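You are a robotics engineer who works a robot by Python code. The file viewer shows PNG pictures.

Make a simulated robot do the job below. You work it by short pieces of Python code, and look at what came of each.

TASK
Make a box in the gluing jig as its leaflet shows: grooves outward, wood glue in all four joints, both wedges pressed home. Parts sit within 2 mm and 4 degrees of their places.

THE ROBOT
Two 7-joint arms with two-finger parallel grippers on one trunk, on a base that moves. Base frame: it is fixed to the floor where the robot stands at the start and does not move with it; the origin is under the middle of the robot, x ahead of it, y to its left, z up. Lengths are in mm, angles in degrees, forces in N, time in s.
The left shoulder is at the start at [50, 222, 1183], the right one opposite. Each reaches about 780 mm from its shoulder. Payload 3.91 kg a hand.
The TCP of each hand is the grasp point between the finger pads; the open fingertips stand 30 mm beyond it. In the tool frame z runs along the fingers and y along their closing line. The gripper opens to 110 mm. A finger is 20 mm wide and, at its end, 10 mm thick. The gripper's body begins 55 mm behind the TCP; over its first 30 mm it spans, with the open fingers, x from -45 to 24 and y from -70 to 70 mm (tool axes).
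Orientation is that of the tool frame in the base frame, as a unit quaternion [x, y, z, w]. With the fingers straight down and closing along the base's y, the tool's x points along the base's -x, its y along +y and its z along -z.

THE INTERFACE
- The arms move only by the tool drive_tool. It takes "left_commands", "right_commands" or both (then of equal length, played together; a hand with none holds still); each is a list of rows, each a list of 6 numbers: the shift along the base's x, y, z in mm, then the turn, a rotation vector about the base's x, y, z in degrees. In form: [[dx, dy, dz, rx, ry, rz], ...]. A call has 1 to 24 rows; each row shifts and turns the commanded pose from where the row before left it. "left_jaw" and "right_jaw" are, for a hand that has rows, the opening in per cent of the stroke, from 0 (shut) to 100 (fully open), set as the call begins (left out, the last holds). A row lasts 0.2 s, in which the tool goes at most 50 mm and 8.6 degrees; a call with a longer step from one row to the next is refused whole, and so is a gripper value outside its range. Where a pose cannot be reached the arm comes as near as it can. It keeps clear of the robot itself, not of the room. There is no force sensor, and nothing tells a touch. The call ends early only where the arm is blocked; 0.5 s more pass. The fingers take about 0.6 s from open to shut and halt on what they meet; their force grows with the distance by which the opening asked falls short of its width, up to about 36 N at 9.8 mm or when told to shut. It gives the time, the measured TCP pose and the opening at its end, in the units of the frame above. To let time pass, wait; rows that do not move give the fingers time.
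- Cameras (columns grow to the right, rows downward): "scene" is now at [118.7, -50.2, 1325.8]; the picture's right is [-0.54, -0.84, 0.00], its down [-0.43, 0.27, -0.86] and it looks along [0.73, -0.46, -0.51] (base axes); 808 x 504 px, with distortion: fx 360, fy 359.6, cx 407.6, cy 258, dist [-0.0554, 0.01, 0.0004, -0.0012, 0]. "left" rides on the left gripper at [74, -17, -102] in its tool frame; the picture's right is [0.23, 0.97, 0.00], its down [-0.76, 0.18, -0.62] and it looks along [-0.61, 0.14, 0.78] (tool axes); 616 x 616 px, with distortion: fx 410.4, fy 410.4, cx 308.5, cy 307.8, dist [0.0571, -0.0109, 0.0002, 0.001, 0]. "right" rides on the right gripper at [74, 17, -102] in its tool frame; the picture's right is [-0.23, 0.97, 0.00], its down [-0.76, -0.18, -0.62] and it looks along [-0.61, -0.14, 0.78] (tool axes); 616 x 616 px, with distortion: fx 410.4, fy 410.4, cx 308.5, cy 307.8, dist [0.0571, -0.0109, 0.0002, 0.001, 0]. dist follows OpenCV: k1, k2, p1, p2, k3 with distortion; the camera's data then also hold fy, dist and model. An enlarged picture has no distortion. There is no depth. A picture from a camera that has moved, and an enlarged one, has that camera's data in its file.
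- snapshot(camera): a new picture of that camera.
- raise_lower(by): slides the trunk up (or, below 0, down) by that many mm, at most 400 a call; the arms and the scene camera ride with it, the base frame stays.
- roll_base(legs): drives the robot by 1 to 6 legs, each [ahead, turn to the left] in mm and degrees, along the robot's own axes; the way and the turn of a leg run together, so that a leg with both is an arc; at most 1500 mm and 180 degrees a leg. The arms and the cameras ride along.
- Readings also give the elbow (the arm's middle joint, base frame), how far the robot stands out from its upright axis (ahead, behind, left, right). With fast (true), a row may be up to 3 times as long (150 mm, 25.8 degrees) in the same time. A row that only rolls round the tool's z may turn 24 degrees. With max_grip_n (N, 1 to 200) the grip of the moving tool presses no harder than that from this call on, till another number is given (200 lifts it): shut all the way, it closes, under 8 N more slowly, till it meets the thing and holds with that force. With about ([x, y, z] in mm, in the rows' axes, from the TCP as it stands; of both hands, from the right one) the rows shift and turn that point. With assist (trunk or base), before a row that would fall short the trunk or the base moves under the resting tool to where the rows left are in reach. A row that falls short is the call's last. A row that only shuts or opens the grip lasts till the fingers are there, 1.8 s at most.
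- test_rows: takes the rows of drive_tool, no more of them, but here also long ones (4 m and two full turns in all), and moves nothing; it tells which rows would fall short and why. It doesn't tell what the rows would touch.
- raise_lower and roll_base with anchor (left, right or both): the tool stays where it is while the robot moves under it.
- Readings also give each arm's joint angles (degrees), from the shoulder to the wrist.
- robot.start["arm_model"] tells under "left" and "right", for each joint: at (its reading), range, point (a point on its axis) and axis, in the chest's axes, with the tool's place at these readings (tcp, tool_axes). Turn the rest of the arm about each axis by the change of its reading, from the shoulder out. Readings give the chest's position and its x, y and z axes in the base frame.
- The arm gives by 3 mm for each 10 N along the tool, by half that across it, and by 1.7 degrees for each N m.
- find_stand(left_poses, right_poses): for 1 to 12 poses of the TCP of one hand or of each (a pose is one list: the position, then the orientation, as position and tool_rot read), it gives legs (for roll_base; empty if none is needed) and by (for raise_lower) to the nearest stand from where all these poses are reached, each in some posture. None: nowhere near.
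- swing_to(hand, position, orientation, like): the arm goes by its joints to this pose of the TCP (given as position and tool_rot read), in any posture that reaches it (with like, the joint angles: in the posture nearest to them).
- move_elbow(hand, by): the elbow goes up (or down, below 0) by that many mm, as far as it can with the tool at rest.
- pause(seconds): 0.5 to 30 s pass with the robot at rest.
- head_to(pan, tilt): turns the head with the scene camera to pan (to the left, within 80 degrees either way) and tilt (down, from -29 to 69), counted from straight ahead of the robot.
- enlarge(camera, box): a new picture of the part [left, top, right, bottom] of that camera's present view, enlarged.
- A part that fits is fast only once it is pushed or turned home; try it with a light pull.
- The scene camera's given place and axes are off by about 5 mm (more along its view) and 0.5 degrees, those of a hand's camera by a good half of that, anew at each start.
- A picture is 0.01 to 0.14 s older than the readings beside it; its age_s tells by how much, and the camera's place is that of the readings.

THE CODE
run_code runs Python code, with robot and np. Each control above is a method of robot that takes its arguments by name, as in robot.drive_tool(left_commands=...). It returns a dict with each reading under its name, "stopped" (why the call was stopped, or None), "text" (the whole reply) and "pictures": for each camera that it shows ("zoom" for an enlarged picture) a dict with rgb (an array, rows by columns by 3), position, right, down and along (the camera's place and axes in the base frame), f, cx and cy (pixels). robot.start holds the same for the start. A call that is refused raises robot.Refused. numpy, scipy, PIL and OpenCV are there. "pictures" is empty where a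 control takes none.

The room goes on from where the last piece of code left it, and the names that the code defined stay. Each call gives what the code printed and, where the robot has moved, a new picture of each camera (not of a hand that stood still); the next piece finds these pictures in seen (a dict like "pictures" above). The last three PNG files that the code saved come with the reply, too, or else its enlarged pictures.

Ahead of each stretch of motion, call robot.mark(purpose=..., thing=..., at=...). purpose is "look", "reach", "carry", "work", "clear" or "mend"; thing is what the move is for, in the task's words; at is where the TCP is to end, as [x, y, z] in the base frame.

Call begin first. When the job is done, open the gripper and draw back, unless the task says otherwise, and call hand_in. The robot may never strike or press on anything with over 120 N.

Request:
begin()

```text
The code runs in /workdir/runs/start0.
t: 0.0
left_position: [403.2, -10.3, 1171.2]
left_tool_rot: [-0.001, 1.0, 0.0, 0.0]
left_gripper_width: 109.7
left_joint angles: [117.2, 11.5, -90.7, 85.2, 116.3, -96.7, 75.2]
left_elbow: [311.9, 258.2, 1319.2]
right_position: [130.4, -465.4, 1191.8]
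right_tool_rot: [0.0, 1.0, 0.0, 0.001]
right_gripper_width: 110.1
right_joint angles: [121.4, -1.2, 62.7, 120.8, 49.1, 94.4, 50.9]
right_elbow: [297.8, -229.6, 1346.2]
trunk travel left (down, up): [-425.0, 57.0]
robot x, y, heading: [2.4, -0.7, 0.1]
stands out: [448.0, 293.0, 317.0, 535.0]
chest position: [-0.0, 0.1, 1182.4]
chest axes: [[1.0, 0.0, 0.0], [0.0, 1.0, 0.0], [0.0, 0.0, 1.0]]
head pan, tilt: [-32.5, 30.4]
at 0 s; pictures: scene, right, left
```

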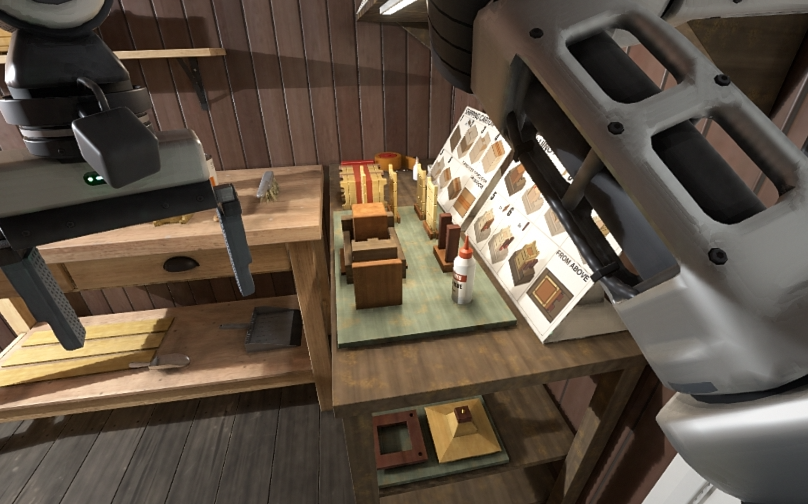

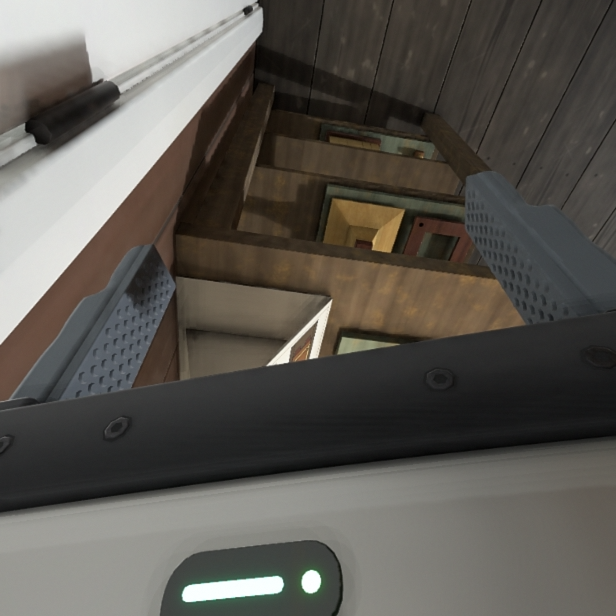

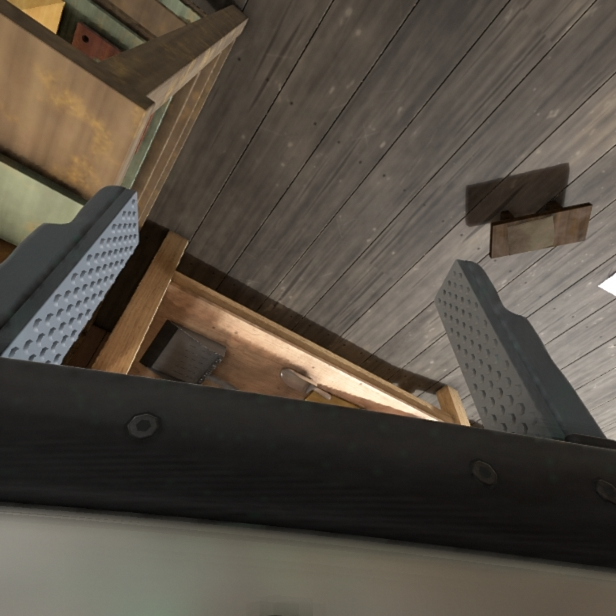

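```python
import numpy as np, cv2
from PIL import Image
print(robot.start.keys())
print(robot.start['arm_model'])
def save(p,name): Image.fromarray(p['rgb']).save(name)
r=robot.enlarge(camera='scene',box=[450,150,620,350]); save(r['pictures']['zoom'],'a.png')
print(r['text'])
r=robot.enlarge(camera='scene',box=[325,140,500,340]); save(r['pictures']['zoom'],'b.png')
r=robot.enlarge(camera='scene',box=[415,95,535,235]); save(r['pictures']['zoom'],'c.png')
```

```text
dict_keys(['stopped', 'text', 't', 'left_position', 'left_tool_rot', 'left_gripper_width', 'left_joint angles', 'left_elbow', 'right_position', 'right_tool_rot', 'right_gripper_width', 'right_joint angles', 'right_elbow', 'trunk travel left (down, up)', 'robot x, y, heading', 'stands out', 'chest position', 'chest axes', 'head pan, tilt', 'pictures', 'arm_model'])
{'left': {'at': [117.18, 11.47, -90.69, 85.22, 116.26, -96.72, 75.22], 'range': [[-66.0, 170.0], [-23.0, 147.0], [-147.0, 147.0], [2.0, 144.0], [-164.0, 164.0], [-115.0, 115.0], [-172.0, 172.0]], 'point': [[50.0, 157.8, 0.0], [50.0, 222.2, 0.0], [127.8, 240.0, 40.0], [313.1, 261.8, 134.8], [353.6, 178.9, 154.4], [403.4, -9.1, 177.4], [403.4, -9.1, 122.4]], 'axis': [[0.0, -1.0, 0.0], [-0.4568, 0.0, 0.8895], [-0.8718, -0.1989, -0.4477], [0.4547, 0.0118, -0.8906], [-0.2544, 0.96, -0.1171], [-0.9666, -0.2562, -0.0001], [-0.0002, 0.0002, 1.0]], 'slides': [False, False, False, False, False, False, False], 'tcp': [403.5, -9.1, -12.6], 'tool_axes': [[-1.0, -0.0011, -0.0002], [-0.0011, 1.0, -0.0002], [0.0002, -0.0002, -1.0]]}, 'right': {'at': [121.45, -1.25, 62.73, 120.84, 49.06, 94.4, 50.93], 'range': [[-66.0, 170.0], [-23.0, 147.0], [-147.0, 147.0], [2.0, 144.0], [-164.0, 164.0], [-115.0, 115.0], [-172.0, 172.0]], 'point': [[50.0, -157.8, 0.0], [50.0, -222.2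, 0.0], [126.1, -220.3, 46.6], [299.4, -233.5, 163.3], [253.8, -313.6, 183.4], [130.8, -465.2, 198.5], [130.8, -465.2, 143.5]], 'axis': [[0.0, -1.0, 0.0], [0.5217, 0.0, -0.8531], [0.8529, 0.0218, 0.5216], [0.4723, -0.458, -0.7531], [-0.6283, -0.7742, 0.0769], [0.7765, -0.6301, 0.0], [0.0, -0.0001, -1.0]], 'slides': [False, False, False, False, False, False, False], 'tcp': [130.8, -465.3, 8.5], 'tool_axes': [[-1.0, -0.0001, 0.0], [-0.0001, 1.0, -0.0001], [0.0, -0.0001, -1.0]]}}
2.47 times; it has an f, cx and cy of its own
at 0 s; pictures: a.png, b.png, c.png
```

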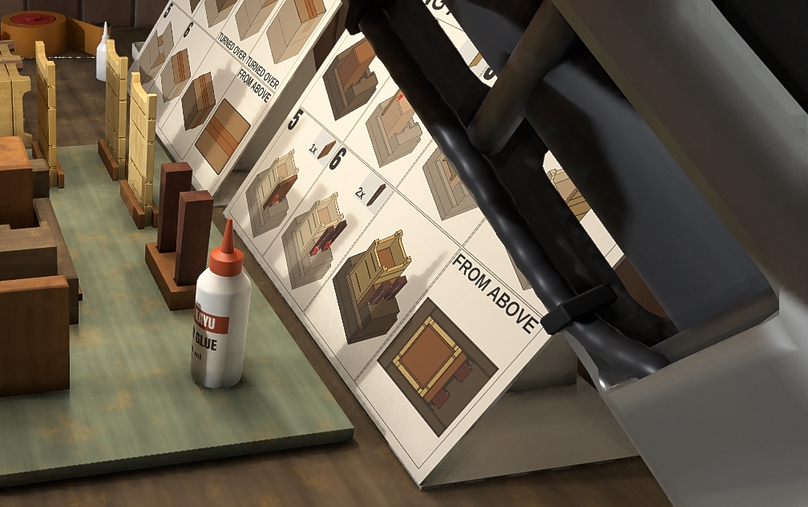

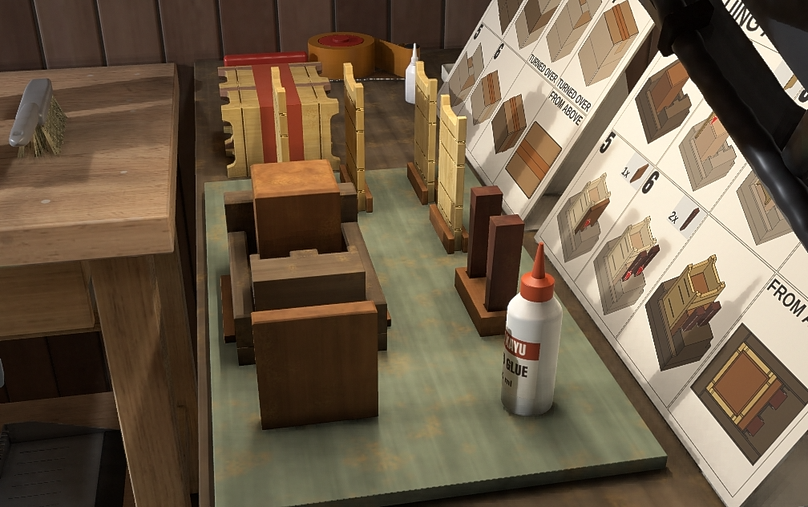

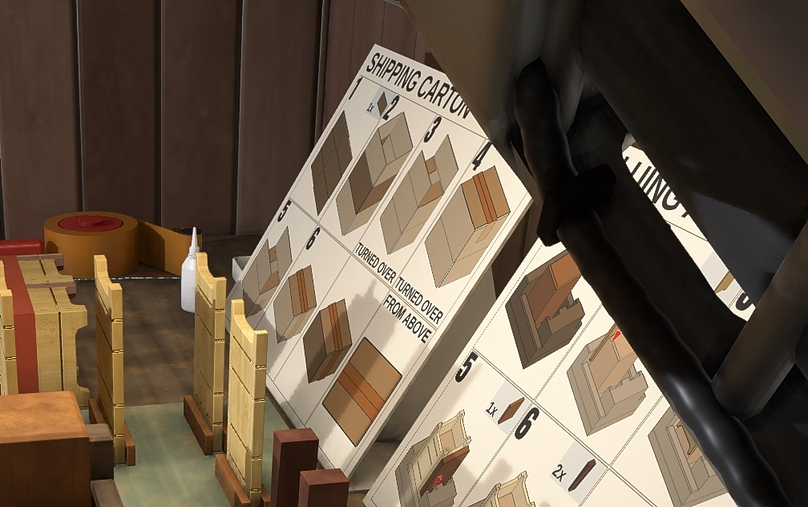

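```python
from scipy.spatial.transform import Rotation as Rot
np.set_printoptions(precision=1,suppress=True,linewidth=150)
S0=robot.start['pictures']
for k,p in S0.items():
    print(k,{a:(b if a!='rgb' else b.shape) for a,b in p.items()})
def ray(p,u,v):
    if p.get('dist') is not None and np.any(p.get('dist')):
        K=np.array([[p['f'],0,p['cx']],[0,p.get('fy',p['f']),p['cy']],[0,0,1.]])
        x,y=cv2.undistortPointsIter(np.array([[[u,v]]],float),K,np.array(p['dist'],float),None,None,(3,100,1e-9))[0,0]
    else:
        x,y=(u-p['cx'])/p['f'],(v-p['cy'])/p.get('fy',p['f'])
    d=x*np.array(p['right'])+y*np.array(p['down'])+np.array(p['along'])
    return np.array(p['position'],float),d/np.linalg.norm(d)
def onz(p,u,v,z):
    o,d=ray(p,u,v); return o+d*(z-o[2])/d[2]
def proj(p,X):
    X=np.atleast_2d(np.array(X,float))-np.array(p['position'])
    C=np.stack([X@np.array(p['right']),X@np.array(p['down']),X@np.array(p['along'])],1)
    K=np.array([[p['f'],0,p['cx']],[0,p.get('fy',p['f']),p['cy']],[0,0,1.]])
    D=np.array(p['dist'],float) if p.get('dist') is not None else np.zeros(5)
    return cv2.projectPoints(C,np.zeros(3),np.zeros(3),K,D)[0][:,0]
def tri(obs):
    A=np.zeros((3,3));b=np.zeros(3);R=[]
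    for p,u,v in obs:
        o,d=ray(p,u,v);M=np.eye(3)-np.outer(d,d);A+=M;b+=M@o;R.append((o,M))
    X=np.linalg.solve(A,b)
    return X,np.array([np.linalg.norm(M@(X-o)) for o,M in R])
print(tri([(S0['scene'],333,405),(S0['left'],152,104)]))
print(tri([(S0['scene'],543,342),(S0['right'],331,298)]))
print(tri([(S0['scene'],517,322),(S0['right'],340,336)]))
```

```text
scene {'position': array([ 118.7,  -50.2, 1325.8]), 'right': array([-0.5, -0.8,  0. ]), 'down': array([-0.4,  0.3, -0.9]), 'along': array([ 0.7, -0.5, -0.5]), 'f': 360.0, 'cx': 407.6, 'cy': 258.0, 'fy': 359.6, 'dist': array([-0.1,  0. ,  0. , -0. ,  0. ]), 'model': 'radial', 'age_s': 0.107, 'rgb': (504, 808, 3)}
right {'position': array([  55.5, -448.1, 1293.9]), 'right': array([ 0.2,  1. , -0. ]), 'down': array([ 0.8, -0.2,  0.6]), 'along': array([ 0.6, -0.1, -0.8]), 'f': 410.4, 'cx': 308.5, 'cy': 307.8, 'fy': 410.4, 'dist': array([ 0.1, -0. ,  0. ,  0. ,  0. ]), 'model': 'radial', 'age_s': 0.107, 'rgb': (616, 616, 3)}
left {'position': array([ 331.4,  -26.8, 1272.3]), 'right': array([-0.2,  1. ,  0. ]), 'down': array([0.8, 0.2, 0.6]), 'along': array([ 0.6,  0.1, -0.8]), 'f': 410.4, 'cx': 308.5, 'cy': 307.8, 'fy': 410.4, 'dist': array([ 0.1, -0. ,  0. ,  0. ,  0. ]), 'model': 'radial', 'age_s': 0.091, 'rgb': (616, 616, 3)}
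(array([ 439.9, -133. ,  907.7]), array([2.3, 2.3]))
(array([ 373.5, -493.6,  884.4]), array([6.9, 6.9]))
(array([ 435.8, -493.8,  886.8]), array([5.3, 5.3]))
at 0 s; pictures: none, as the robot has not moved
```

```python
np.set_printoptions(precision=3,suppress=True,linewidth=150)
def topview(p,z,x0,x1,y0,y1,s=1.0,grid=100):
    xs=np.arange(x1,x0,-1/s);ys=np.arange(y1,y0,-1/s)
    Y,X=np.meshgrid(ys,xs)
    P=np.stack([X.ravel(),Y.ravel(),np.full(X.size,z)],1)
    uv=proj(p,P).reshape(X.shape+(2,)).astype(np.float32)
    im=cv2.remap(p['rgb'],uv[...,0],uv[...,1],cv2.INTER_LINEAR)
    for x in range(int(np.ceil(x0/grid))*grid,int(x1),grid):
        r=int((x1-x)*s);cv2.line(im,(0,r),(im.shape[1],r),(0,255,255),1);cv2.putText(im,str(x),(2,r-2),0,0.4,(255,255,0),1)
    for y in range(int(np.ceil(y0/grid))*grid,int(y1),grid):
        c=int((y1-y)*s);cv2.line(im,(c,0),(c,im.shape[0]),(0,255,255),1);cv2.putText(im,str(y),(c+2,12),0,0.4,(255,255,0),1)
    return im
Image.fromarray(topview(S0['scene'],900,100,1400,-1100,300,0.7)).save('a.png')
r=robot.enlarge(camera='scene',box=[330,190,430,320]); save(r['pictures']['zoom'],'b.png');Z1=r['pictures']['zoom']
r=robot.enlarge(camera='scene',box=[465,190,595,330]); save(r['pictures']['zoom'],'c.png')
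for uv in [(333,405),(340,343),(517,322),(543,342),(336,212),(640,355)]:
    print(uv,onz(S0['scene'],*uv,900))
```

```text
(333, 405) [ 446.79  -136.907  900.   ]
(340, 343) [ 555.051 -194.512  900.   ]
(517, 322) [ 432.506 -484.776  900.   ]
(543, 342) [ 372.159 -483.013  900.   ]
(336, 212) [1078.421 -407.284  900.   ]
(640, 355) [ 262.913 -592.899  900.   ]
at 0 s; pictures: a.png, b.png, c.png
```

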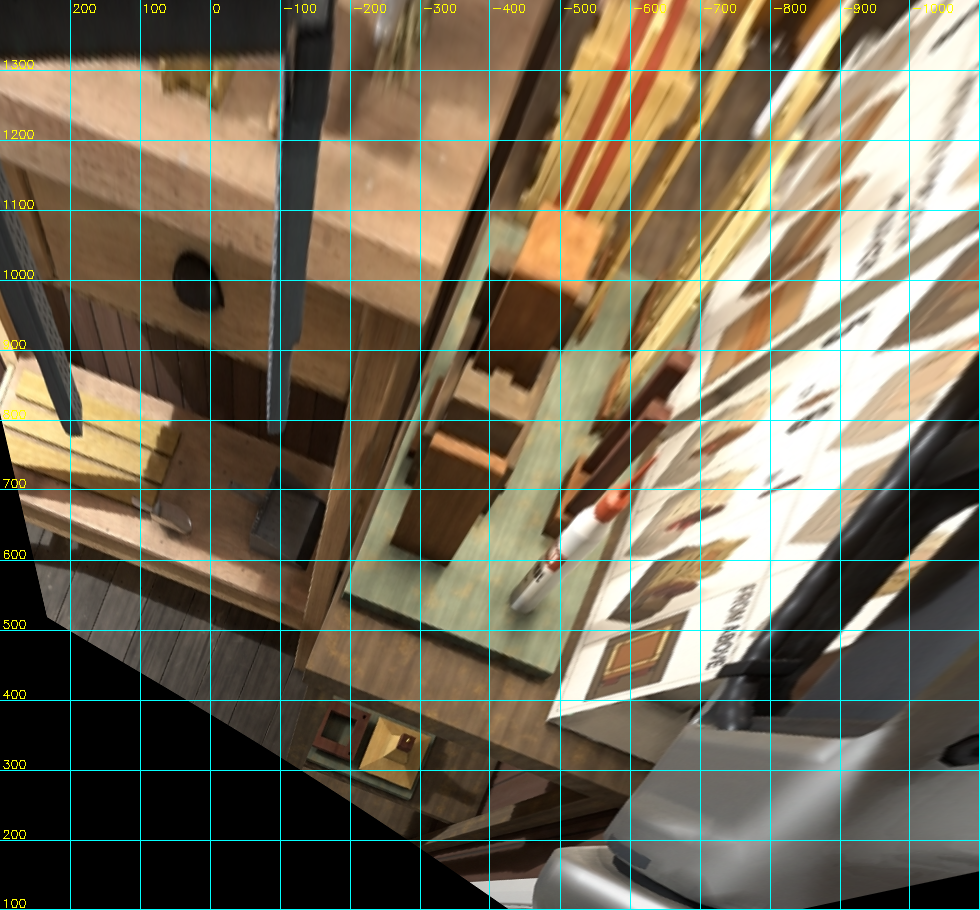

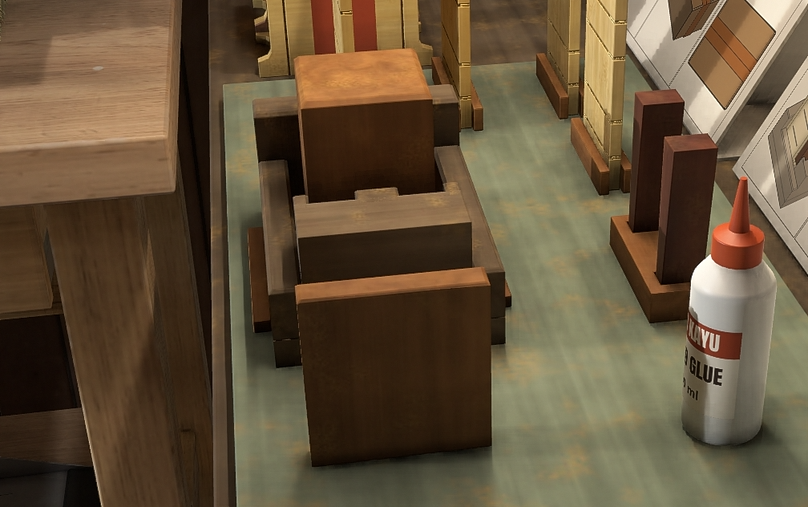

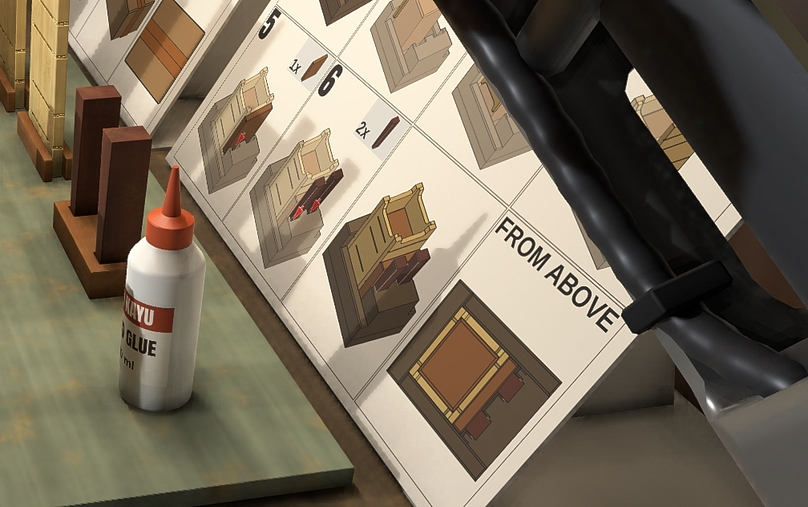

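```python
for uv in [(490,224),(592,204),(586,240),(490,256),(467,186),(568,164),(600,285),(232,8),(246,20),(180,238),(455,390)]:
    print(uv,onz(S0['left'],*uv,0))
print(tri([(S0['scene'],300,343),(S0['left'],160,322)]))
robot.mark(purpose='look',thing='floor beside the table with the gluing jig',at=[403,-10,1171])
r=robot.head_to(pan=25,tilt=45)
print(r['text'])
```

```text
(490, 224) [827.489 717.782   0.   ]
(592, 204) [693.265 996.723   0.   ]
(586, 240) [ 812.469 1062.309    0.   ]
(490, 256) [941.454 780.35    0.   ]
(467, 186) [723.021 581.305   0.   ]
(568, 164) [595.489 843.788   0.   ]
(600, 285) [ 967.3  1230.57    0.  ]
(232, 8) [ 442.357 -194.807    0.   ]
(246, 20) [ 457.657 -158.295    0.   ]
(180, 238) [1119.042 -300.426   -0.   ]
(455, 390) [1640.285  981.751    0.   ]
(array([1108.635, -239.762,  439.144]), array([8.288, 8.288]))
t: 1.7
left_position: [403.1, -10.3, 1171.2]
left_tool_rot: [-0.001, 1.0, 0.0, 0.0]
left_gripper_width: 109.7
left_joint angles: [117.2, 11.5, -90.7, 85.2, 116.3, -96.7, 75.2]
left_elbow: [311.9, 258.2, 1319.2]
right_position: [130.4, -465.4, 1191.8]
right_tool_rot: [0.0, 1.0, 0.0, 0.001]
right_gripper_width: 110.1
right_joint angles: [121.4, -1.2, 62.7, 120.8, 49.1, 94.4, 50.9]
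right_elbow: [297.8, -229.6, 1346.2]
trunk travel left (down, up): [-425.0, 57.0]
robot x, y, heading: [2.4, -0.7, 0.1]
stands out: [448.0, 293.0, 317.0, 535.0]
chest position: [-0.0, 0.1, 1182.4]
chest axes: [[1.0, 0.0, 0.0], [0.0, 1.0, 0.0], [0.0, 0.0, 1.0]]
head pan, tilt: [25.0, 45.0]
at 2 s; pictures: scene
```

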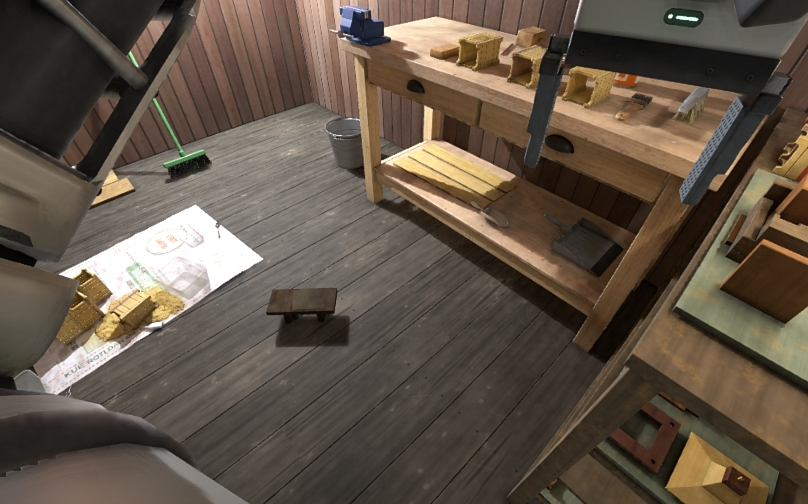

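```python
S1=dict(seen)
print({a:b for a,b in S1['scene'].items() if a!='rgb'})
Image.fromarray(topview(S1['scene'],0,0,2000,-600,1600,0.45,200)).save('a.png')
TH=np.radians(-22.5)
U=np.array([np.cos(TH),np.sin(TH),0]);V=np.array([-np.sin(TH),np.cos(TH),0])
def uv(X): return np.array([X@U,X@V,X[2]])
for name,obs in dict(tablecorner=[(S0['scene'],333,405),(S0['left'],152,104),(S1['scene'],628,358)],
  matcorner=[(S0['scene'],338,343),(S1['scene'],674,306)],
  stool1=[(S0['left'],490,224),(S1['scene'],335,311)],stool2=[(S0['left'],592,204),(S1['scene'],267,313)],stool3=[(S0['left'],586,240),(S1['scene'],271,290)],
  ).items():
    X,e=tri(obs);print(name,X,uv(X),e)
for q in [(574,340),(588,352),(376,204),(510,497),(262,259),(195,206),(50,393)]:
    X=onz(S1['scene'],*q,0);print(q,X,uv(X))
r=robot.enlarge(camera='scene',box=[640,80,808,340]); save(r['pictures']['zoom'],'b.png');Z2=r['pictures']['zoom']
r=robot.enlarge(camera='scene',box=[430,10,730,140]); save(r['pictures']['zoom'],'c.png')
```

```text
{'position': array([ 115.9,   35.5, 1303. ]), 'right': array([ 0.423, -0.906,  0.   ]), 'down': array([-0.641, -0.299, -0.707]), 'along': array([ 0.641,  0.299, -0.707]), 'f': 360.0, 'cx': 407.6, 'cy': 258.0, 'fy': 359.6, 'dist': array([-0.055,  0.01 ,  0.   , -0.001,  0.   ]), 'model': 'radial', 'age_s': 0.108}
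tablecorner [ 445.993 -132.927  893.208] [462.913  47.865 893.208] [6.708 3.006 7.427]
matcorner [ 602.273 -206.266  856.094] [635.363  39.915 856.094] [0.184 0.184]
stool1 [794.858 674.397  95.924] [476.273 927.241  95.924] [11.279 11.279]
stool2 [671.428 935.322  87.07 ] [ 262.387 1121.069   87.07 ] [6.942 6.942]
stool3 [ 799.664 1035.003   44.545] [ 342.715 1262.237   44.545] [8.449 8.449]
(574, 340) [1149.844 -257.685    0.   ] [1160.93   201.956    0.   ]
(588, 352) [1114.514 -318.917    0.   ] [1151.721  131.865    0.   ]
(376, 204) [1633.735  954.167    0.   ] [1144.23  1506.738    0.   ]
(510, 497) [ 473.649 -151.824    0.   ] [495.695  40.99    0.   ]
(262, 259) [ 973.296 1261.892    0.   ] [ 416.303 1538.3      0.   ]
(195, 206) [1155.314 1954.336    0.   ] [ 319.478 2247.69     0.   ]
(50, 393) [  44.239 1525.109    0.   ] [-542.762 1425.947    0.   ]
at 2 s; pictures: a.png, b.png, c.png
```

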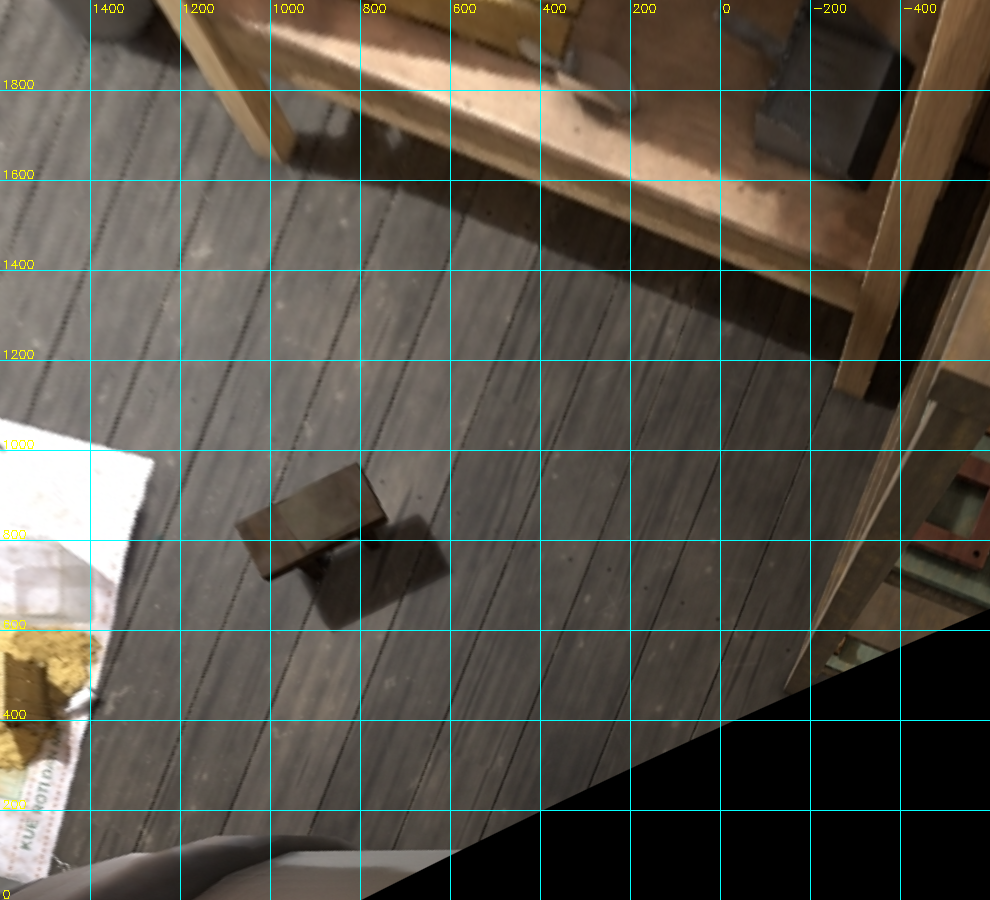

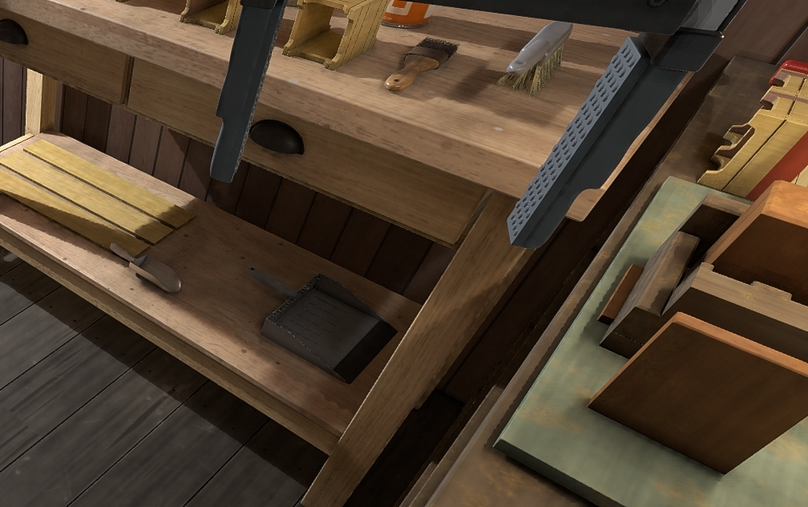

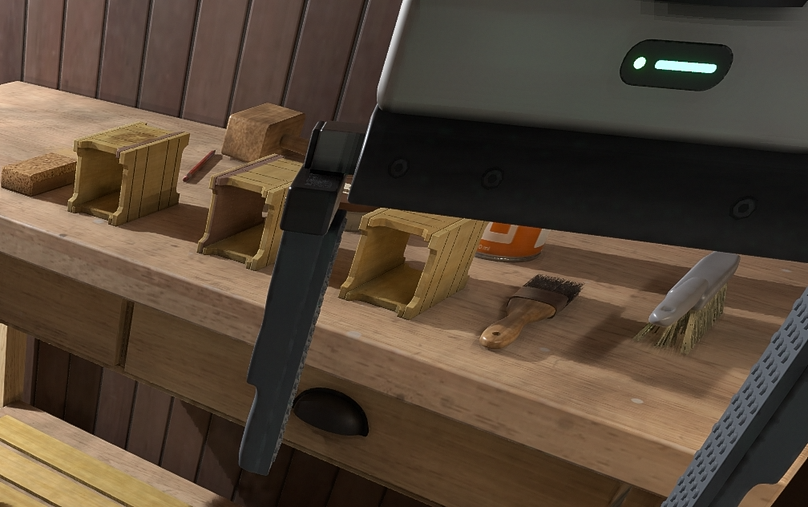

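```python
for z in (875,895):
  print('z',z)
  for n,q in dict(plateL=(356,309),plateR=(402,304),jigFL=(346,284),jigFR=(406,278),bottle=(463,301),wedgeholder=(443,273),pan4=(434,239),pan3=(424,220),pan2=(397,223),matfar=(336,210),bench=(323,226),leaf=(543,342),leaf2=(464,229)).items():
    print(' ',n,uv(onz(S0['scene'],*q,z)).round())
def q_down(yaw):  # tool down; yaw of robot-ahead direction
    return (Rot.from_euler('z',yaw,degrees=True)*Rot.from_quat([0,1,0,0]))
def W(u,v,z): return u*U+v*V+np.array([0,0,z])
for pts in ([(900,-60,1050),(1100,-60,1050),(1080,-230,1050),(950,-230,1050)],):
    for yaw in (-112.5,-22.5):
        print(robot.find_stand(left_poses=[list(W(*p))+list(q_down(yaw).as_quat()) for p in pts])['text'])
```

```text
z 875
  plateL [706.   2. 875.]
  plateR [706. -92. 875.]
  jigFL [799.  19. 875.]
  jigFR [ 799. -116.  875.]
  bottle [ 694. -217.  875.]
  wedgeholder [ 805. -204.  875.]
  pan4 [ 975. -224.  875.]
  pan3 [1103. -224.  875.]
  pan2 [1096. -140.  875.]
  matfar [1229.   39.  875.]
  bench [1113.   77.  875.]
  leaf [ 552. -322.  875.]
  leaf2 [1022. -324.  875.]
z 895
  plateL [681.   1. 895.]
  plateR [681. -88. 895.]
  jigFL [769.  18. 895.]
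  jigFR [ 770. -111.  895.]
  bottle [ 669. -207.  895.]
  wedgeholder [ 775. -195.  895.]
  pan4 [ 938. -214.  895.]
  pan3 [1060. -214.  895.]
  pan2 [1053. -134.  895.]
  matfar [1180.   37.  895.]
  bench [1070.   73.  895.]
  leaf [ 533. -307.  895.]
  leaf2 [ 982. -310.  895.]
legs: None
by: None
legs: None
by: None
at 2 s; pictures: scene
```

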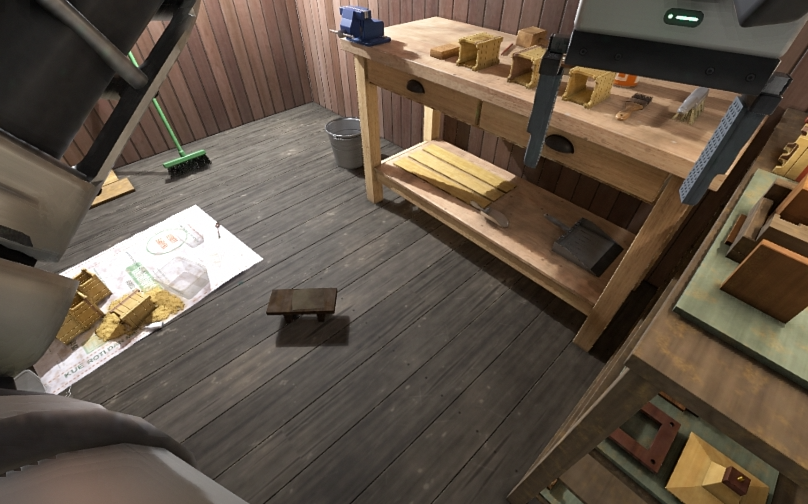

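```python
for q in [(300,0),(400,0),(500,0),(615,0),(615,100)]:
    print(q,onz(S0['right'],*q,0).round(),onz(S0['right'],*q,250).round())
for q in [(0,0),(100,0),(200,0),(300,0),(400,0),(615,0)]:
    print(q,onz(S0['left'],*q,0).round(),onz(S0['left'],*q,250).round())
AM=robot.start['arm_model']
def fk(hand,q):
    m=AM[hand];R=np.eye(3);t=np.zeros(3);pts=[]
    for i in range(7):
        a=np.array(m['axis'][i]);a=a/np.linalg.norm(a);p=np.array(m['point'][i])
        pts.append(R@p+t)
        Ri=Rot.from_rotvec(a*np.radians(q[i]-m['at'][i])).as_matrix()
        t=R@(p-Ri@p)+t;R=R@Ri
    return R@np.array(m['tcp'])+t,R@np.array(m['tool_axes']).T,np.array(pts)
for h in ('left','right'):
    P,Rm,pts=fk(h,AM[h]['at']);print(P,np.linalg.norm(pts[3]-pts[1]),np.linalg.norm(pts[5]-pts[3]))
    print(max(np.linalg.norm(fk(h,[90,0,0,e,0,0,0])[2][5]-pts[1]*0-fk(h,[90,0,0,e,0,0,0])[2][1]) for e in range(2,40)))
    print(fk(h,[0]*7))
```

```text
(300, 0) [ 105. -484.    0.] [  95. -477.  250.]
(400, 0) [ 162. -243.    0.] [ 142. -282.  250.]
(500, 0) [222.  -5.   0.] [190. -90. 250.]
(615, 0) [292. 264.   0.] [247. 126. 250.]
(615, 100) [532. 317.   0.] [440. 169. 250.]
(0, 0) [ 564. -737.    0.] [ 519. -598.  250.]
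(100, 0) [ 505. -506.    0.] [ 471. -412.  250.]
(200, 0) [ 446. -272.    0.] [ 423. -224.  250.]
(300, 0) [389. -35.   0.] [377. -33. 250.]
(400, 0) [334. 202.   0.] [334. 157. 250.]
(615, 0) [227. 706.  -0.] [248. 562. 250.]
[403.5  -9.1 -12.6] 298.26298798208273 288.71380292601185
586.9762470378414
(array([  50.309,  222.227, -775.614]), array([[-1.,  0.,  0.],
       [ 0.,  1.,  0.],
       [-0.,  0., -1.]]), array([[  50.   ,  157.8  ,    0.   ],
       [  50.   ,  222.2  ,    0.   ],
       [  50.045,  222.249,  -89.273],
       [  70.089,  222.18 , -297.592],
       [  50.111,  222.206, -389.774],
       [  50.199,  222.19 , -585.614],
       [  50.2  ,  222.187, -640.614]]))
[ 130.8 -465.3    8.5] 298.32019710371605 288.70381015843896
587.0221748612393
(array([  50.036, -222.36 , -775.659]), array([[-1.,  0.,  0.],
       [ 0.,  1., -0.],
       [-0., -0., -1.]]), array([[  50.   , -157.8  ,    0.   ],
       [  50.   , -222.2  ,    0.   ],
       [  50.049, -222.247,  -89.255],
       [  70.006, -222.255, -297.648],
       [  50.071, -222.265, -389.854],
       [  50.02 , -222.272, -585.659],
       [  50.027, -222.27 , -640.659]]))
at 2 s; pictures: none, as the robot has not moved
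```

```python
robot.mark(purpose='look',thing='room between the base and the table',at=[403,-10,1171])
r=robot.head_to(pan=0,tilt=69)
```

```text
at 3 s; pictures: scene
```

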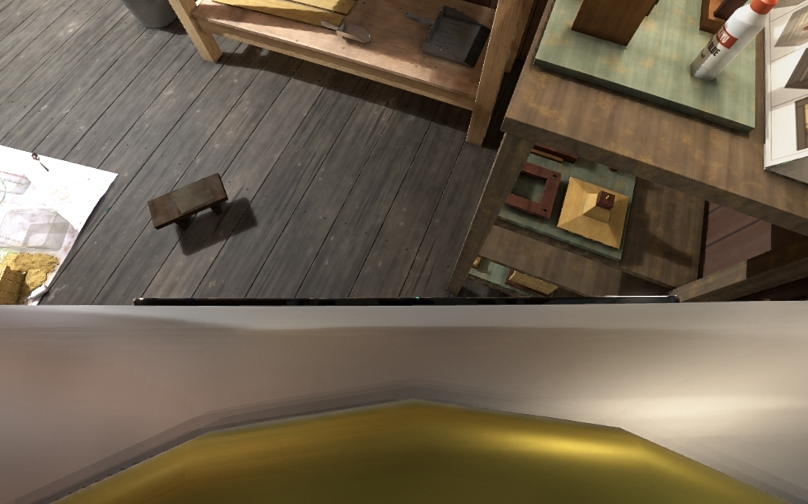

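```python
S2=dict(seen)
for q in [(218,173),(227,198),(154,226),(148,202)]:
    print(q,uv(onz(S2['scene'],*q,100)).round())
for name,obs in dict(tablecorner=[(S0['scene'],333,405),(S0['left'],152,104),(S1['scene'],628,358),(S2['scene'],503,119)],
  matcornerR=[(S0['scene'],517,321),(S2['scene'],755,126),(S0['right'],341,336)],
  leaf=[(S0['scene'],543,342),(S2['scene'],765,167),(S0['right'],331,298)],
  ).items():
    X,e=tri(obs);print(name,X,uv(X),e)
print(uv(onz(S2['scene'],466,141,0)),uv(onz(S2['scene'],481,146,0)),uv(onz(S2['scene'],447,291,0)))
def sim(legs,st=(0,0,22.5)):
    u,v,h=st;out=[]
    for d,t in legs:
        for i in range(50):
            hm=np.radians(h+t/100);u+=d/50*np.cos(hm);v+=d/50*np.sin(hm);h+=t/50;out.append((u,v,h))
        print(round(u),round(v),round(h,1))
    return np.array(out)
legs=[[120,45.5],[213,0],[350*np.radians(68),-68],[100,0],[170*np.pi/2,-90]]
path=sim(legs)
def clear(pt):
    best=1e9
    for u,v,h in path:
        c,s=np.cos(np.radians(h)),np.sin(np.radians(h));d=np.array(pt)-[u,v];x=d[0]*c+d[1]*s;y=-d[0]*s+d[1]*c
        best=min(best,np.hypot(max(x-225,-293-x,0),max(abs(y)-300,0)))
    return best
print([round(clear(p)) for p in [(463,45),(600,45),(800,45),(1000,45),(476,927),(590,990),(1110,100),(1110,400),(1110,600)]])
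```

```text
(218, 173) [ 556. 1035.  100.]
(227, 198) [473. 938. 100.]
(154, 226) [ 267. 1130.  100.]
(148, 202) [ 342. 1217.  100.]
tablecorner [ 445.962 -131.841  893.48 ] [462.468  48.857 893.48 ] [7.381 3.749 6.608 2.987]
matcornerR [ 439.186 -492.422  889.506] [ 594.196 -286.869  889.506] [3.765 7.057 9.353]
leaf [ 378.648 -494.25   881.092] [ 538.966 -311.725  881.092] [6.017 5.6   9.025]
[1152.227  200.745    0.   ] [1152.22  131.57    0.  ] [481.002  43.129   0.   ]
82 83 68.0
162 280 68.0
487 499 -0.0
587 499 -0.0
757 329 -90.0
[25, 25, 59, 59, 54, 107, 50, 10, 53]
at 3 s; pictures: none, as the robot has not moved
```

```python
robot.mark(purpose='reach',thing='gluing jig',at=list(W(747,-73,1171).round()))
r=robot.roll_base(legs=[[120,45.5],[213,0],[415,-68],[97,0],[267,-90]])
print(r['text'])
```

```text
t: 8.7
left_position: [432.4, 130.7, 1169.7]
left_tool_rot: [-0.166, 0.986, 0.0, 0.0]
left_gripper_width: 109.7
left_joint angles: [117.2, 11.5, -90.7, 85.2, 116.3, -96.7, 75.2]
left_elbow: [259.4, 359.7, 1319.3]
right_position: [324.6, -389.9, 1191.3]
right_tool_rot: [-0.165, 0.986, 0.0, 0.001]
right_gripper_width: 110.1
right_joint angles: [121.4, -1.2, 62.7, 120.8, 49.1, 94.4, 50.9]
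right_elbow: [408.5, -116.5, 1344.9]
trunk travel left (down, up): [-425.0, 57.0]
robot x, y, heading: [51.3, 6.8, 18.9]
stands out: [448.0, 293.0, 317.0, 535.0]
chest position: [47.5, 8.2, 1183.8]
chest axes: [[0.9457, 0.3251, 0.0], [-0.3251, 0.9457, 0.0], [0.0, 0.0, 1.0]]
head pan, tilt: [0.0, 68.8]
stopped in leg 1: the robot was blocked (the scanner: something stands in an arm's way); the commanded pose is now the measured one
at 9 s; pictures: scene, right, left
```

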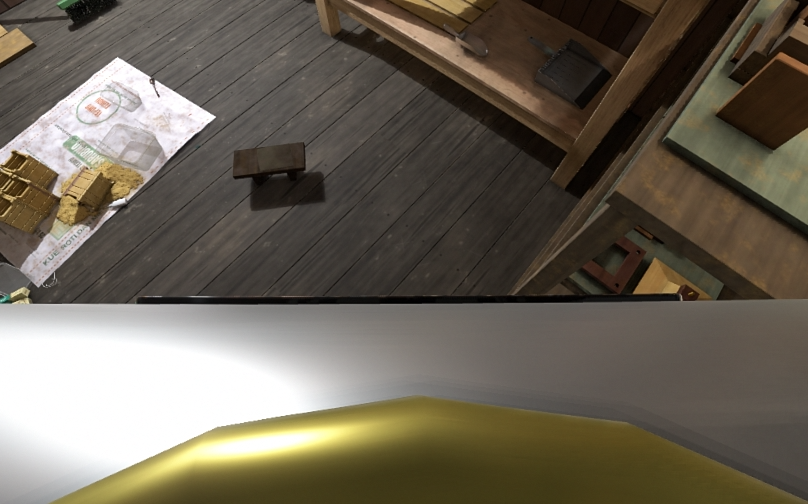

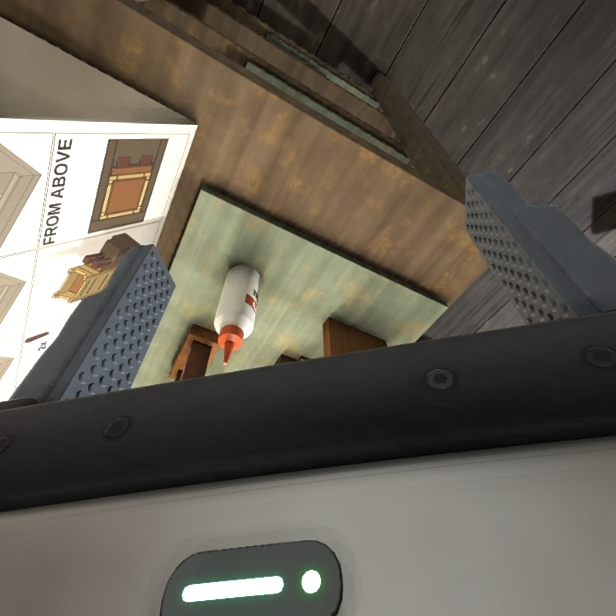

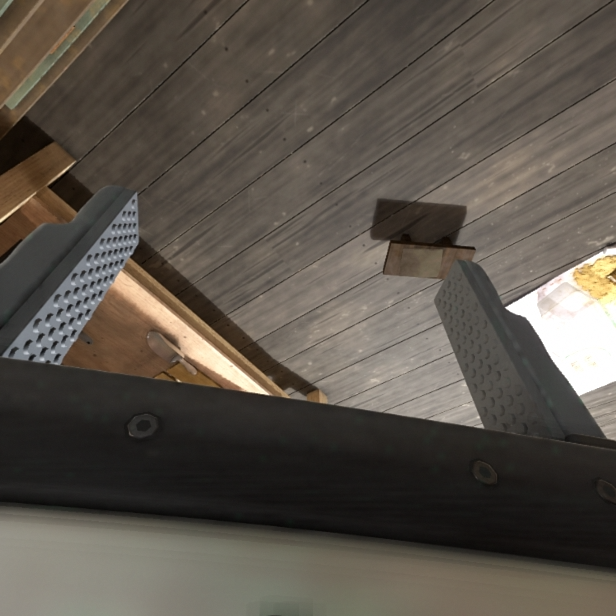

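```python
S3=dict(seen)
robot.mark(purpose='look',thing='what stands in the right arm\'s way',at=[325,-390,1191])
r=robot.head_to(pan=-50,tilt=0)
print(r['text'])
Image.fromarray(S0['scene']['rgb'][:160,340:]).resize((1404,480),Image.LANCZOS).save('a.png')
```

```text
t: 10.5
left_position: [432.4, 130.7, 1169.7]
left_tool_rot: [-0.166, 0.986, 0.0, 0.0]
left_gripper_width: 109.7
left_joint angles: [117.2, 11.5, -90.7, 85.2, 116.3, -96.7, 75.2]
left_elbow: [259.4, 359.7, 1319.3]
right_position: [324.6, -389.9, 1191.3]
right_tool_rot: [-0.165, 0.986, 0.0, 0.001]
right_gripper_width: 110.1
right_joint angles: [121.4, -1.2, 62.7, 120.8, 49.1, 94.4, 50.9]
right_elbow: [408.5, -116.5, 1344.9]
trunk travel left (down, up): [-425.0, 57.0]
robot x, y, heading: [51.3, 6.8, 18.9]
stands out: [448.0, 293.0, 317.0, 535.0]
chest position: [47.5, 8.2, 1183.8]
chest axes: [[0.9457, 0.3251, 0.0], [-0.3251, 0.9457, 0.0], [0.0, 0.0, 1.0]]
head pan, tilt: [-50.0, 0.0]
at 11 s; pictures: scene, a.png
```

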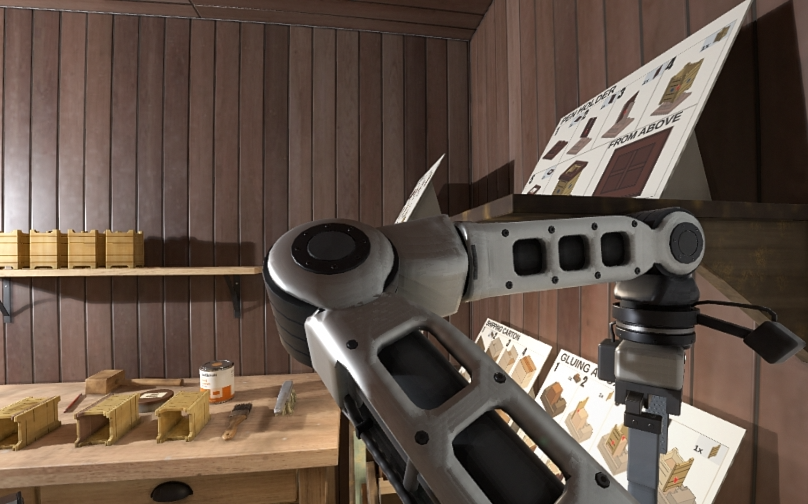

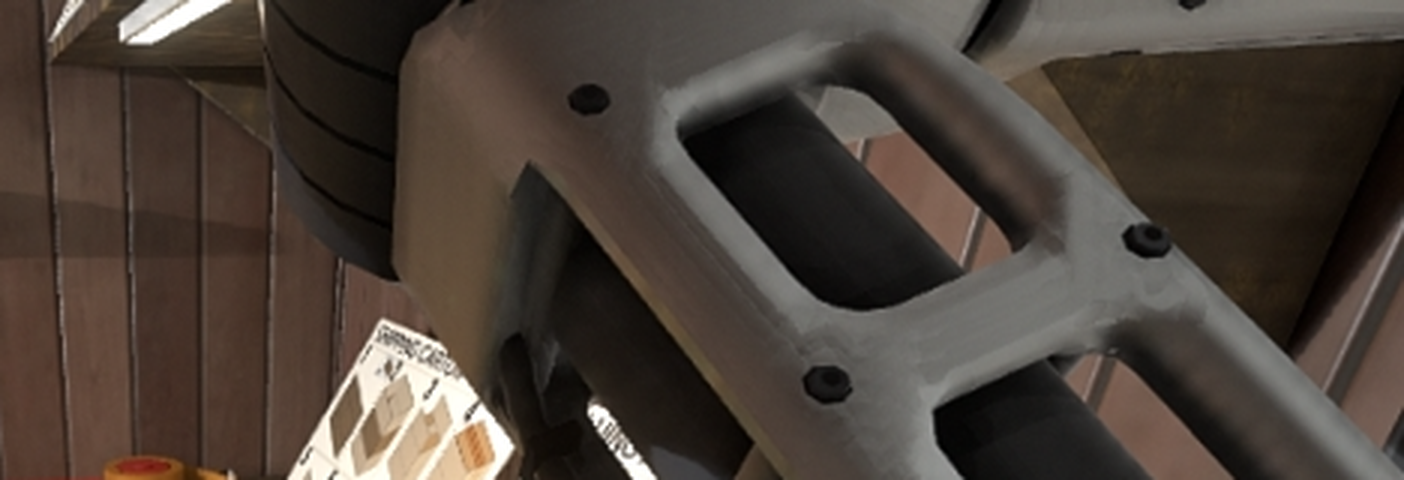

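```python
S4=dict(seen)
def onu(p,a,b,u):
    o,d=ray(p,a,b);return o+d*(u-o@U)/(d@U)
def onv(p,a,b,v):
    o,d=ray(p,a,b);return o+d*(v-o@V)/(d@V)
p=S4['scene'];print(uv(p['position']))
for u in (463,500,540,600):
    print(u,uv(onu(p,513,195,u)).round(),uv(onu(p,513,213,u)).round(),uv(onu(p,800,205,u)).round())
for v in (-100,-150,-200,-250):
    print(v,uv(onv(S0['scene'],357,20,v)).round(),uv(onv(p,460,212,v)).round(),uv(onv(p,513,195,v)).round())
r=robot.enlarge(camera='scene',box=[420,150,808,330]); save(r['pictures']['zoom'],'a.png')
r=robot.enlarge(camera='scene',box=[520,335,760,504]); save(r['pictures']['zoom'],'b.png')
r=robot.enlarge(camera='right',box=[70,120,190,260]); save(r['pictures']['zoom'],'c.png')
for name,obs in dict(matR=[(S0['scene'],517,321),(S2['scene'],755,126),(S3['right'],200,189)],
 matL=[(S0['scene'],338,343),(S3['right'],448,307),(S3['scene'],663,137)],
 leaf=[(S0['scene'],543,342),(S3['right'],197,125)],
 tip=[(S0['scene'],469.3,236),(S3['right'],225,364)]).items():
    X,e=tri(obs);print(name,uv(X),e)
```

```text
[ 164.458   38.571 1376.5  ]
463 [ 463. -101. 1432.] [ 463. -100. 1416.] [ 463. -436. 1434.]
500 [ 500. -118. 1439.] [ 500. -118. 1421.] [ 500. -495. 1441.]
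540 [ 540. -136. 1447.] [ 540. -136. 1426.] [ 540. -558. 1449.]
600 [ 600. -164. 1458.] [ 600. -164. 1434.] [ 600. -653. 1460.]
-100 [1873. -100. 1441.] [ 622. -100. 1437.] [ 462. -100. 1432.]
-150 [2753. -150. 1500.] [ 787. -150. 1459.] [ 569. -150. 1452.]
-200 [3634. -200. 1558.] [ 952. -200. 1481.] [ 677. -200. 1472.]
-250 [4514. -250. 1617.] [1117. -250. 1503.] [ 784. -250. 1492.]
matR [ 583.156 -281.864  900.628] [2.624 7.494 9.08 ]
matL [586.379  39.116 892.673] [6.958 7.639 5.847]
leaf [ 523.814 -306.007  900.627] [4.817 4.817]
tip [ 656.443 -206.026 1040.09 ] [5.111 5.111]
at 11 s; pictures: a.png, b.png, c.png
```

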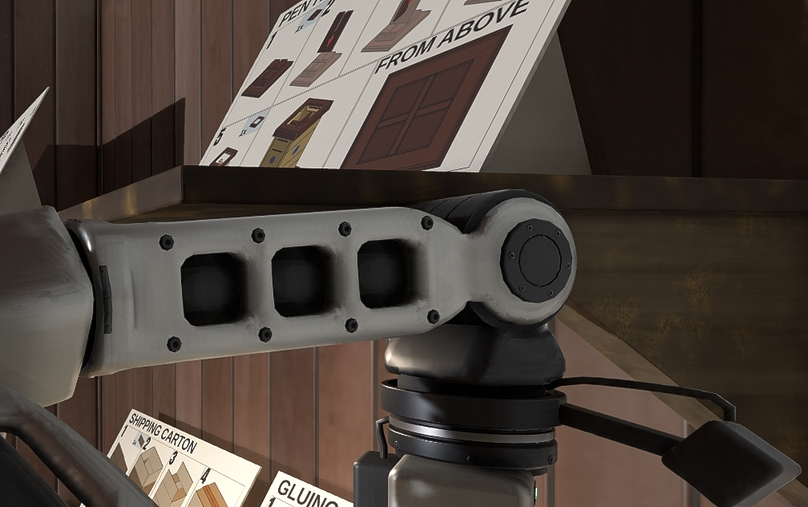

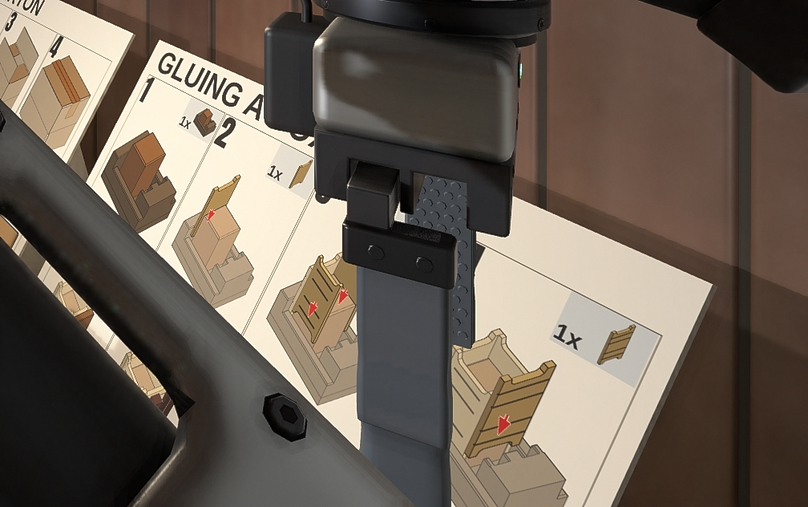

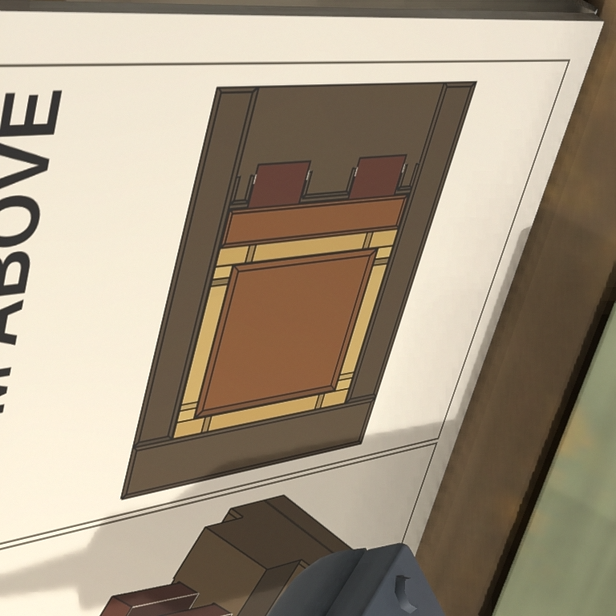

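```python
from scipy.optimize import least_squares
ST=robot.head_to.__self__ if False else None
def ik(hand,P,Rm,q0,elbow=None,w=0.02):
    rg=np.array(AM[hand]['range'])
    def f(q):
        p,R,pts=fk(hand,q)
        e=[p-P,200*Rot.from_matrix(R@Rm.T).as_rotvec()]
        e.append(w*(pts[3]-elbow) if elbow is not None else 0.002*(q-q0))
        return np.concatenate(e)
    s=least_squares(f,np.clip(q0,rg[:,0]+1e-3,rg[:,1]-1e-3),bounds=(rg[:,0],rg[:,1]))
    p,R,pts=fk(hand,s.x)
    return s.x,np.linalg.norm(s.fun[:6]),pts[3]
np.set_printoptions(precision=1,suppress=True,linewidth=150)
Rd=q_down(0).as_matrix()
for P in ([290,-250,-53],[330,-300,-53],[450,-150,-100]):
  print(P)
  for el in ([250,-100,200],[150,-220,300],[100,-450,200],[50,-550,50],[100,-450,-100]):
    print('  ',ik('right',np.array(P,float),Rd,np.array(AM['right']['at']),np.array(el,float)))
for P in ([330,300,-33],[400,300,-33]):
  print(P)
  for el in ([250,100,200],[150,220,300],[100,450,200],[50,550,50],[100,450,-100]):
    print('  ',ik('left',np.array(P,float),Rd,np.array(AM['left']['at']),np.array(el,float)))
```

```text
[290, -250, -53]
   (array([103.4, -23. ,  73.2, 127.9,  65.1, 115. ,  70.9]), np.float64(115.49522619731364), array([ 322.4, -123.5,   71. ]))
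   (array([103.4, -23. ,  73.2, 127.9,  65.1, 115. ,  70.9]), np.float64(115.49532128693137), array([ 322.4, -123.5,   71.1]))
   (array([103.4, -23. ,  73.2, 127.9,  65.1, 115. ,  70.9]), np.float64(115.49525318036086), array([ 322.4, -123.5,   71. ]))
   (array([103.4, -23. ,  73.2, 127.9,  65.1, 115. ,  70.9]), np.float64(115.49519257065768), array([ 322.5, -123.5,   70.9]))
   (array([103.4, -23. ,  73.1, 128. ,  65.1, 115. ,  70.9]), np.float64(115.49520310012512), array([ 322.5, -123.5,   70.7]))
[330, -300, -53]
   (array([100.3, -23. ,  73.7, 112.1,  72. , 115. ,  86.9]), np.float64(76.36221323810057), array([ 326. , -123.6,   55.7]))
   (array([100.3, -23. ,  73.7, 112.1,  72. , 115. ,  86.9]), np.float64(76.3623591236846), array([ 326. , -123.6,   55.8]))
   (array([100.3, -23. ,  73.7, 112.1,  72. , 115. ,  86.9]), np.float64(76.3622474757246), array([ 326. , -123.6,   55.8]))
   (array([100.2, -23. ,  73.6, 112.1,  72. , 115. ,  86.9]), np.float64(76.36215240258974), array([ 326. , -123.6,   55.6]))
   (array([100.2, -23. ,  73.6, 112.2,  72. , 115. ,  86.9]), np.float64(76.36217284989071), array([ 326. , -123.6,   55.4]))
[450, -150, -100]
   (array([133.3, -23. , 147. ,  80.4,  47.4,  82.5, 151.3]), np.float64(75.2368688210291), array([ 264. , -116. ,  178.6]))
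   (array([133.3, -23. , 147. ,  80.4,  47.4,  82.5, 151.3]), np.float64(75.23690261314296), array([ 263.9, -116. ,  178.7]))
   (array([133.3, -23. , 147. ,  80.4,  47.4,  82.5, 151.3]), np.float64(75.23688666185419), array([ 264. , -116. ,  178.7]))
   (array([133.3, -23. , 147. ,  80.4,  47.4,  82.5, 151.3]), np.float64(75.23686992261548), array([ 264. , -116. ,  178.6]))
   (array([133.3, -23. , 147. ,  80.4,  47.4,  82.5, 151.3]), np.float64(75.23688153286193), array([ 264. , -116. ,  178.6]))
[330, 300, -33]
   (array([ 166.4,   60.9, -147. ,  119.3,  122.9,  -90.1,   41.2]), np.float64(0.24164625922145413), array([102.5, 476.9, 146. ]))
   (array([ 166.5,   60.9, -147. ,  119.3,  122.9,  -90.1,   41.2]), np.float64(0.22213174810648276), array([102.5, 476.9, 146. ]))
   (array([ 166.5,   61. , -147. ,  119.4,  122.8,  -90.1,   41.2]), np.float64(0.04569161304045217), array([102.3, 477.1, 145.7]))
   (array([ 139.9,   70.5, -113.7,  119.4,  115.5, -102.9,   48.4]), np.float64(0.05938823892350173), array([131.4, 496.6,  84. ]))
   (array([ 100.9,   70.8,  -68.9,  119.4,  110. , -115. ,   53.7]), np.float64(0.08339057701283661), array([162.1, 497.1,  28.9]))
[400, 300, -33]
   (array([ 155.8,   49. , -147. ,  104.2,  126.3,  -83.4,   32.3]), np.float64(0.201812117714165), array([148.6, 439.8, 178.5]))
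   (array([ 155.8,   49.1, -147. ,  104.2,  126.3,  -83.4,   32.3]), np.float64(0.14705652048451637), array([148.5, 439.9, 178.5]))
   (array([ 155.8,   49.1, -147. ,  104.2,  126.2,  -83.4,   32.3]), np.float64(0.019849481525475218), array([148.4, 440.1, 178.3]))
   (array([ 127.6,   61.5, -107.1,  104.2,  111. , -101.6,   42.2]), np.float64(0.08521676819450662), array([179.3, 474.7,  92.1]))
   (array([  99. ,   61.3,  -70.7,  104.2,  101.8, -115. ,   46.3]), np.float64(0.09194981538583842), array([206.7, 474. ,  31.4]))
at 11 s; pictures: none, as the robot has not moved
```

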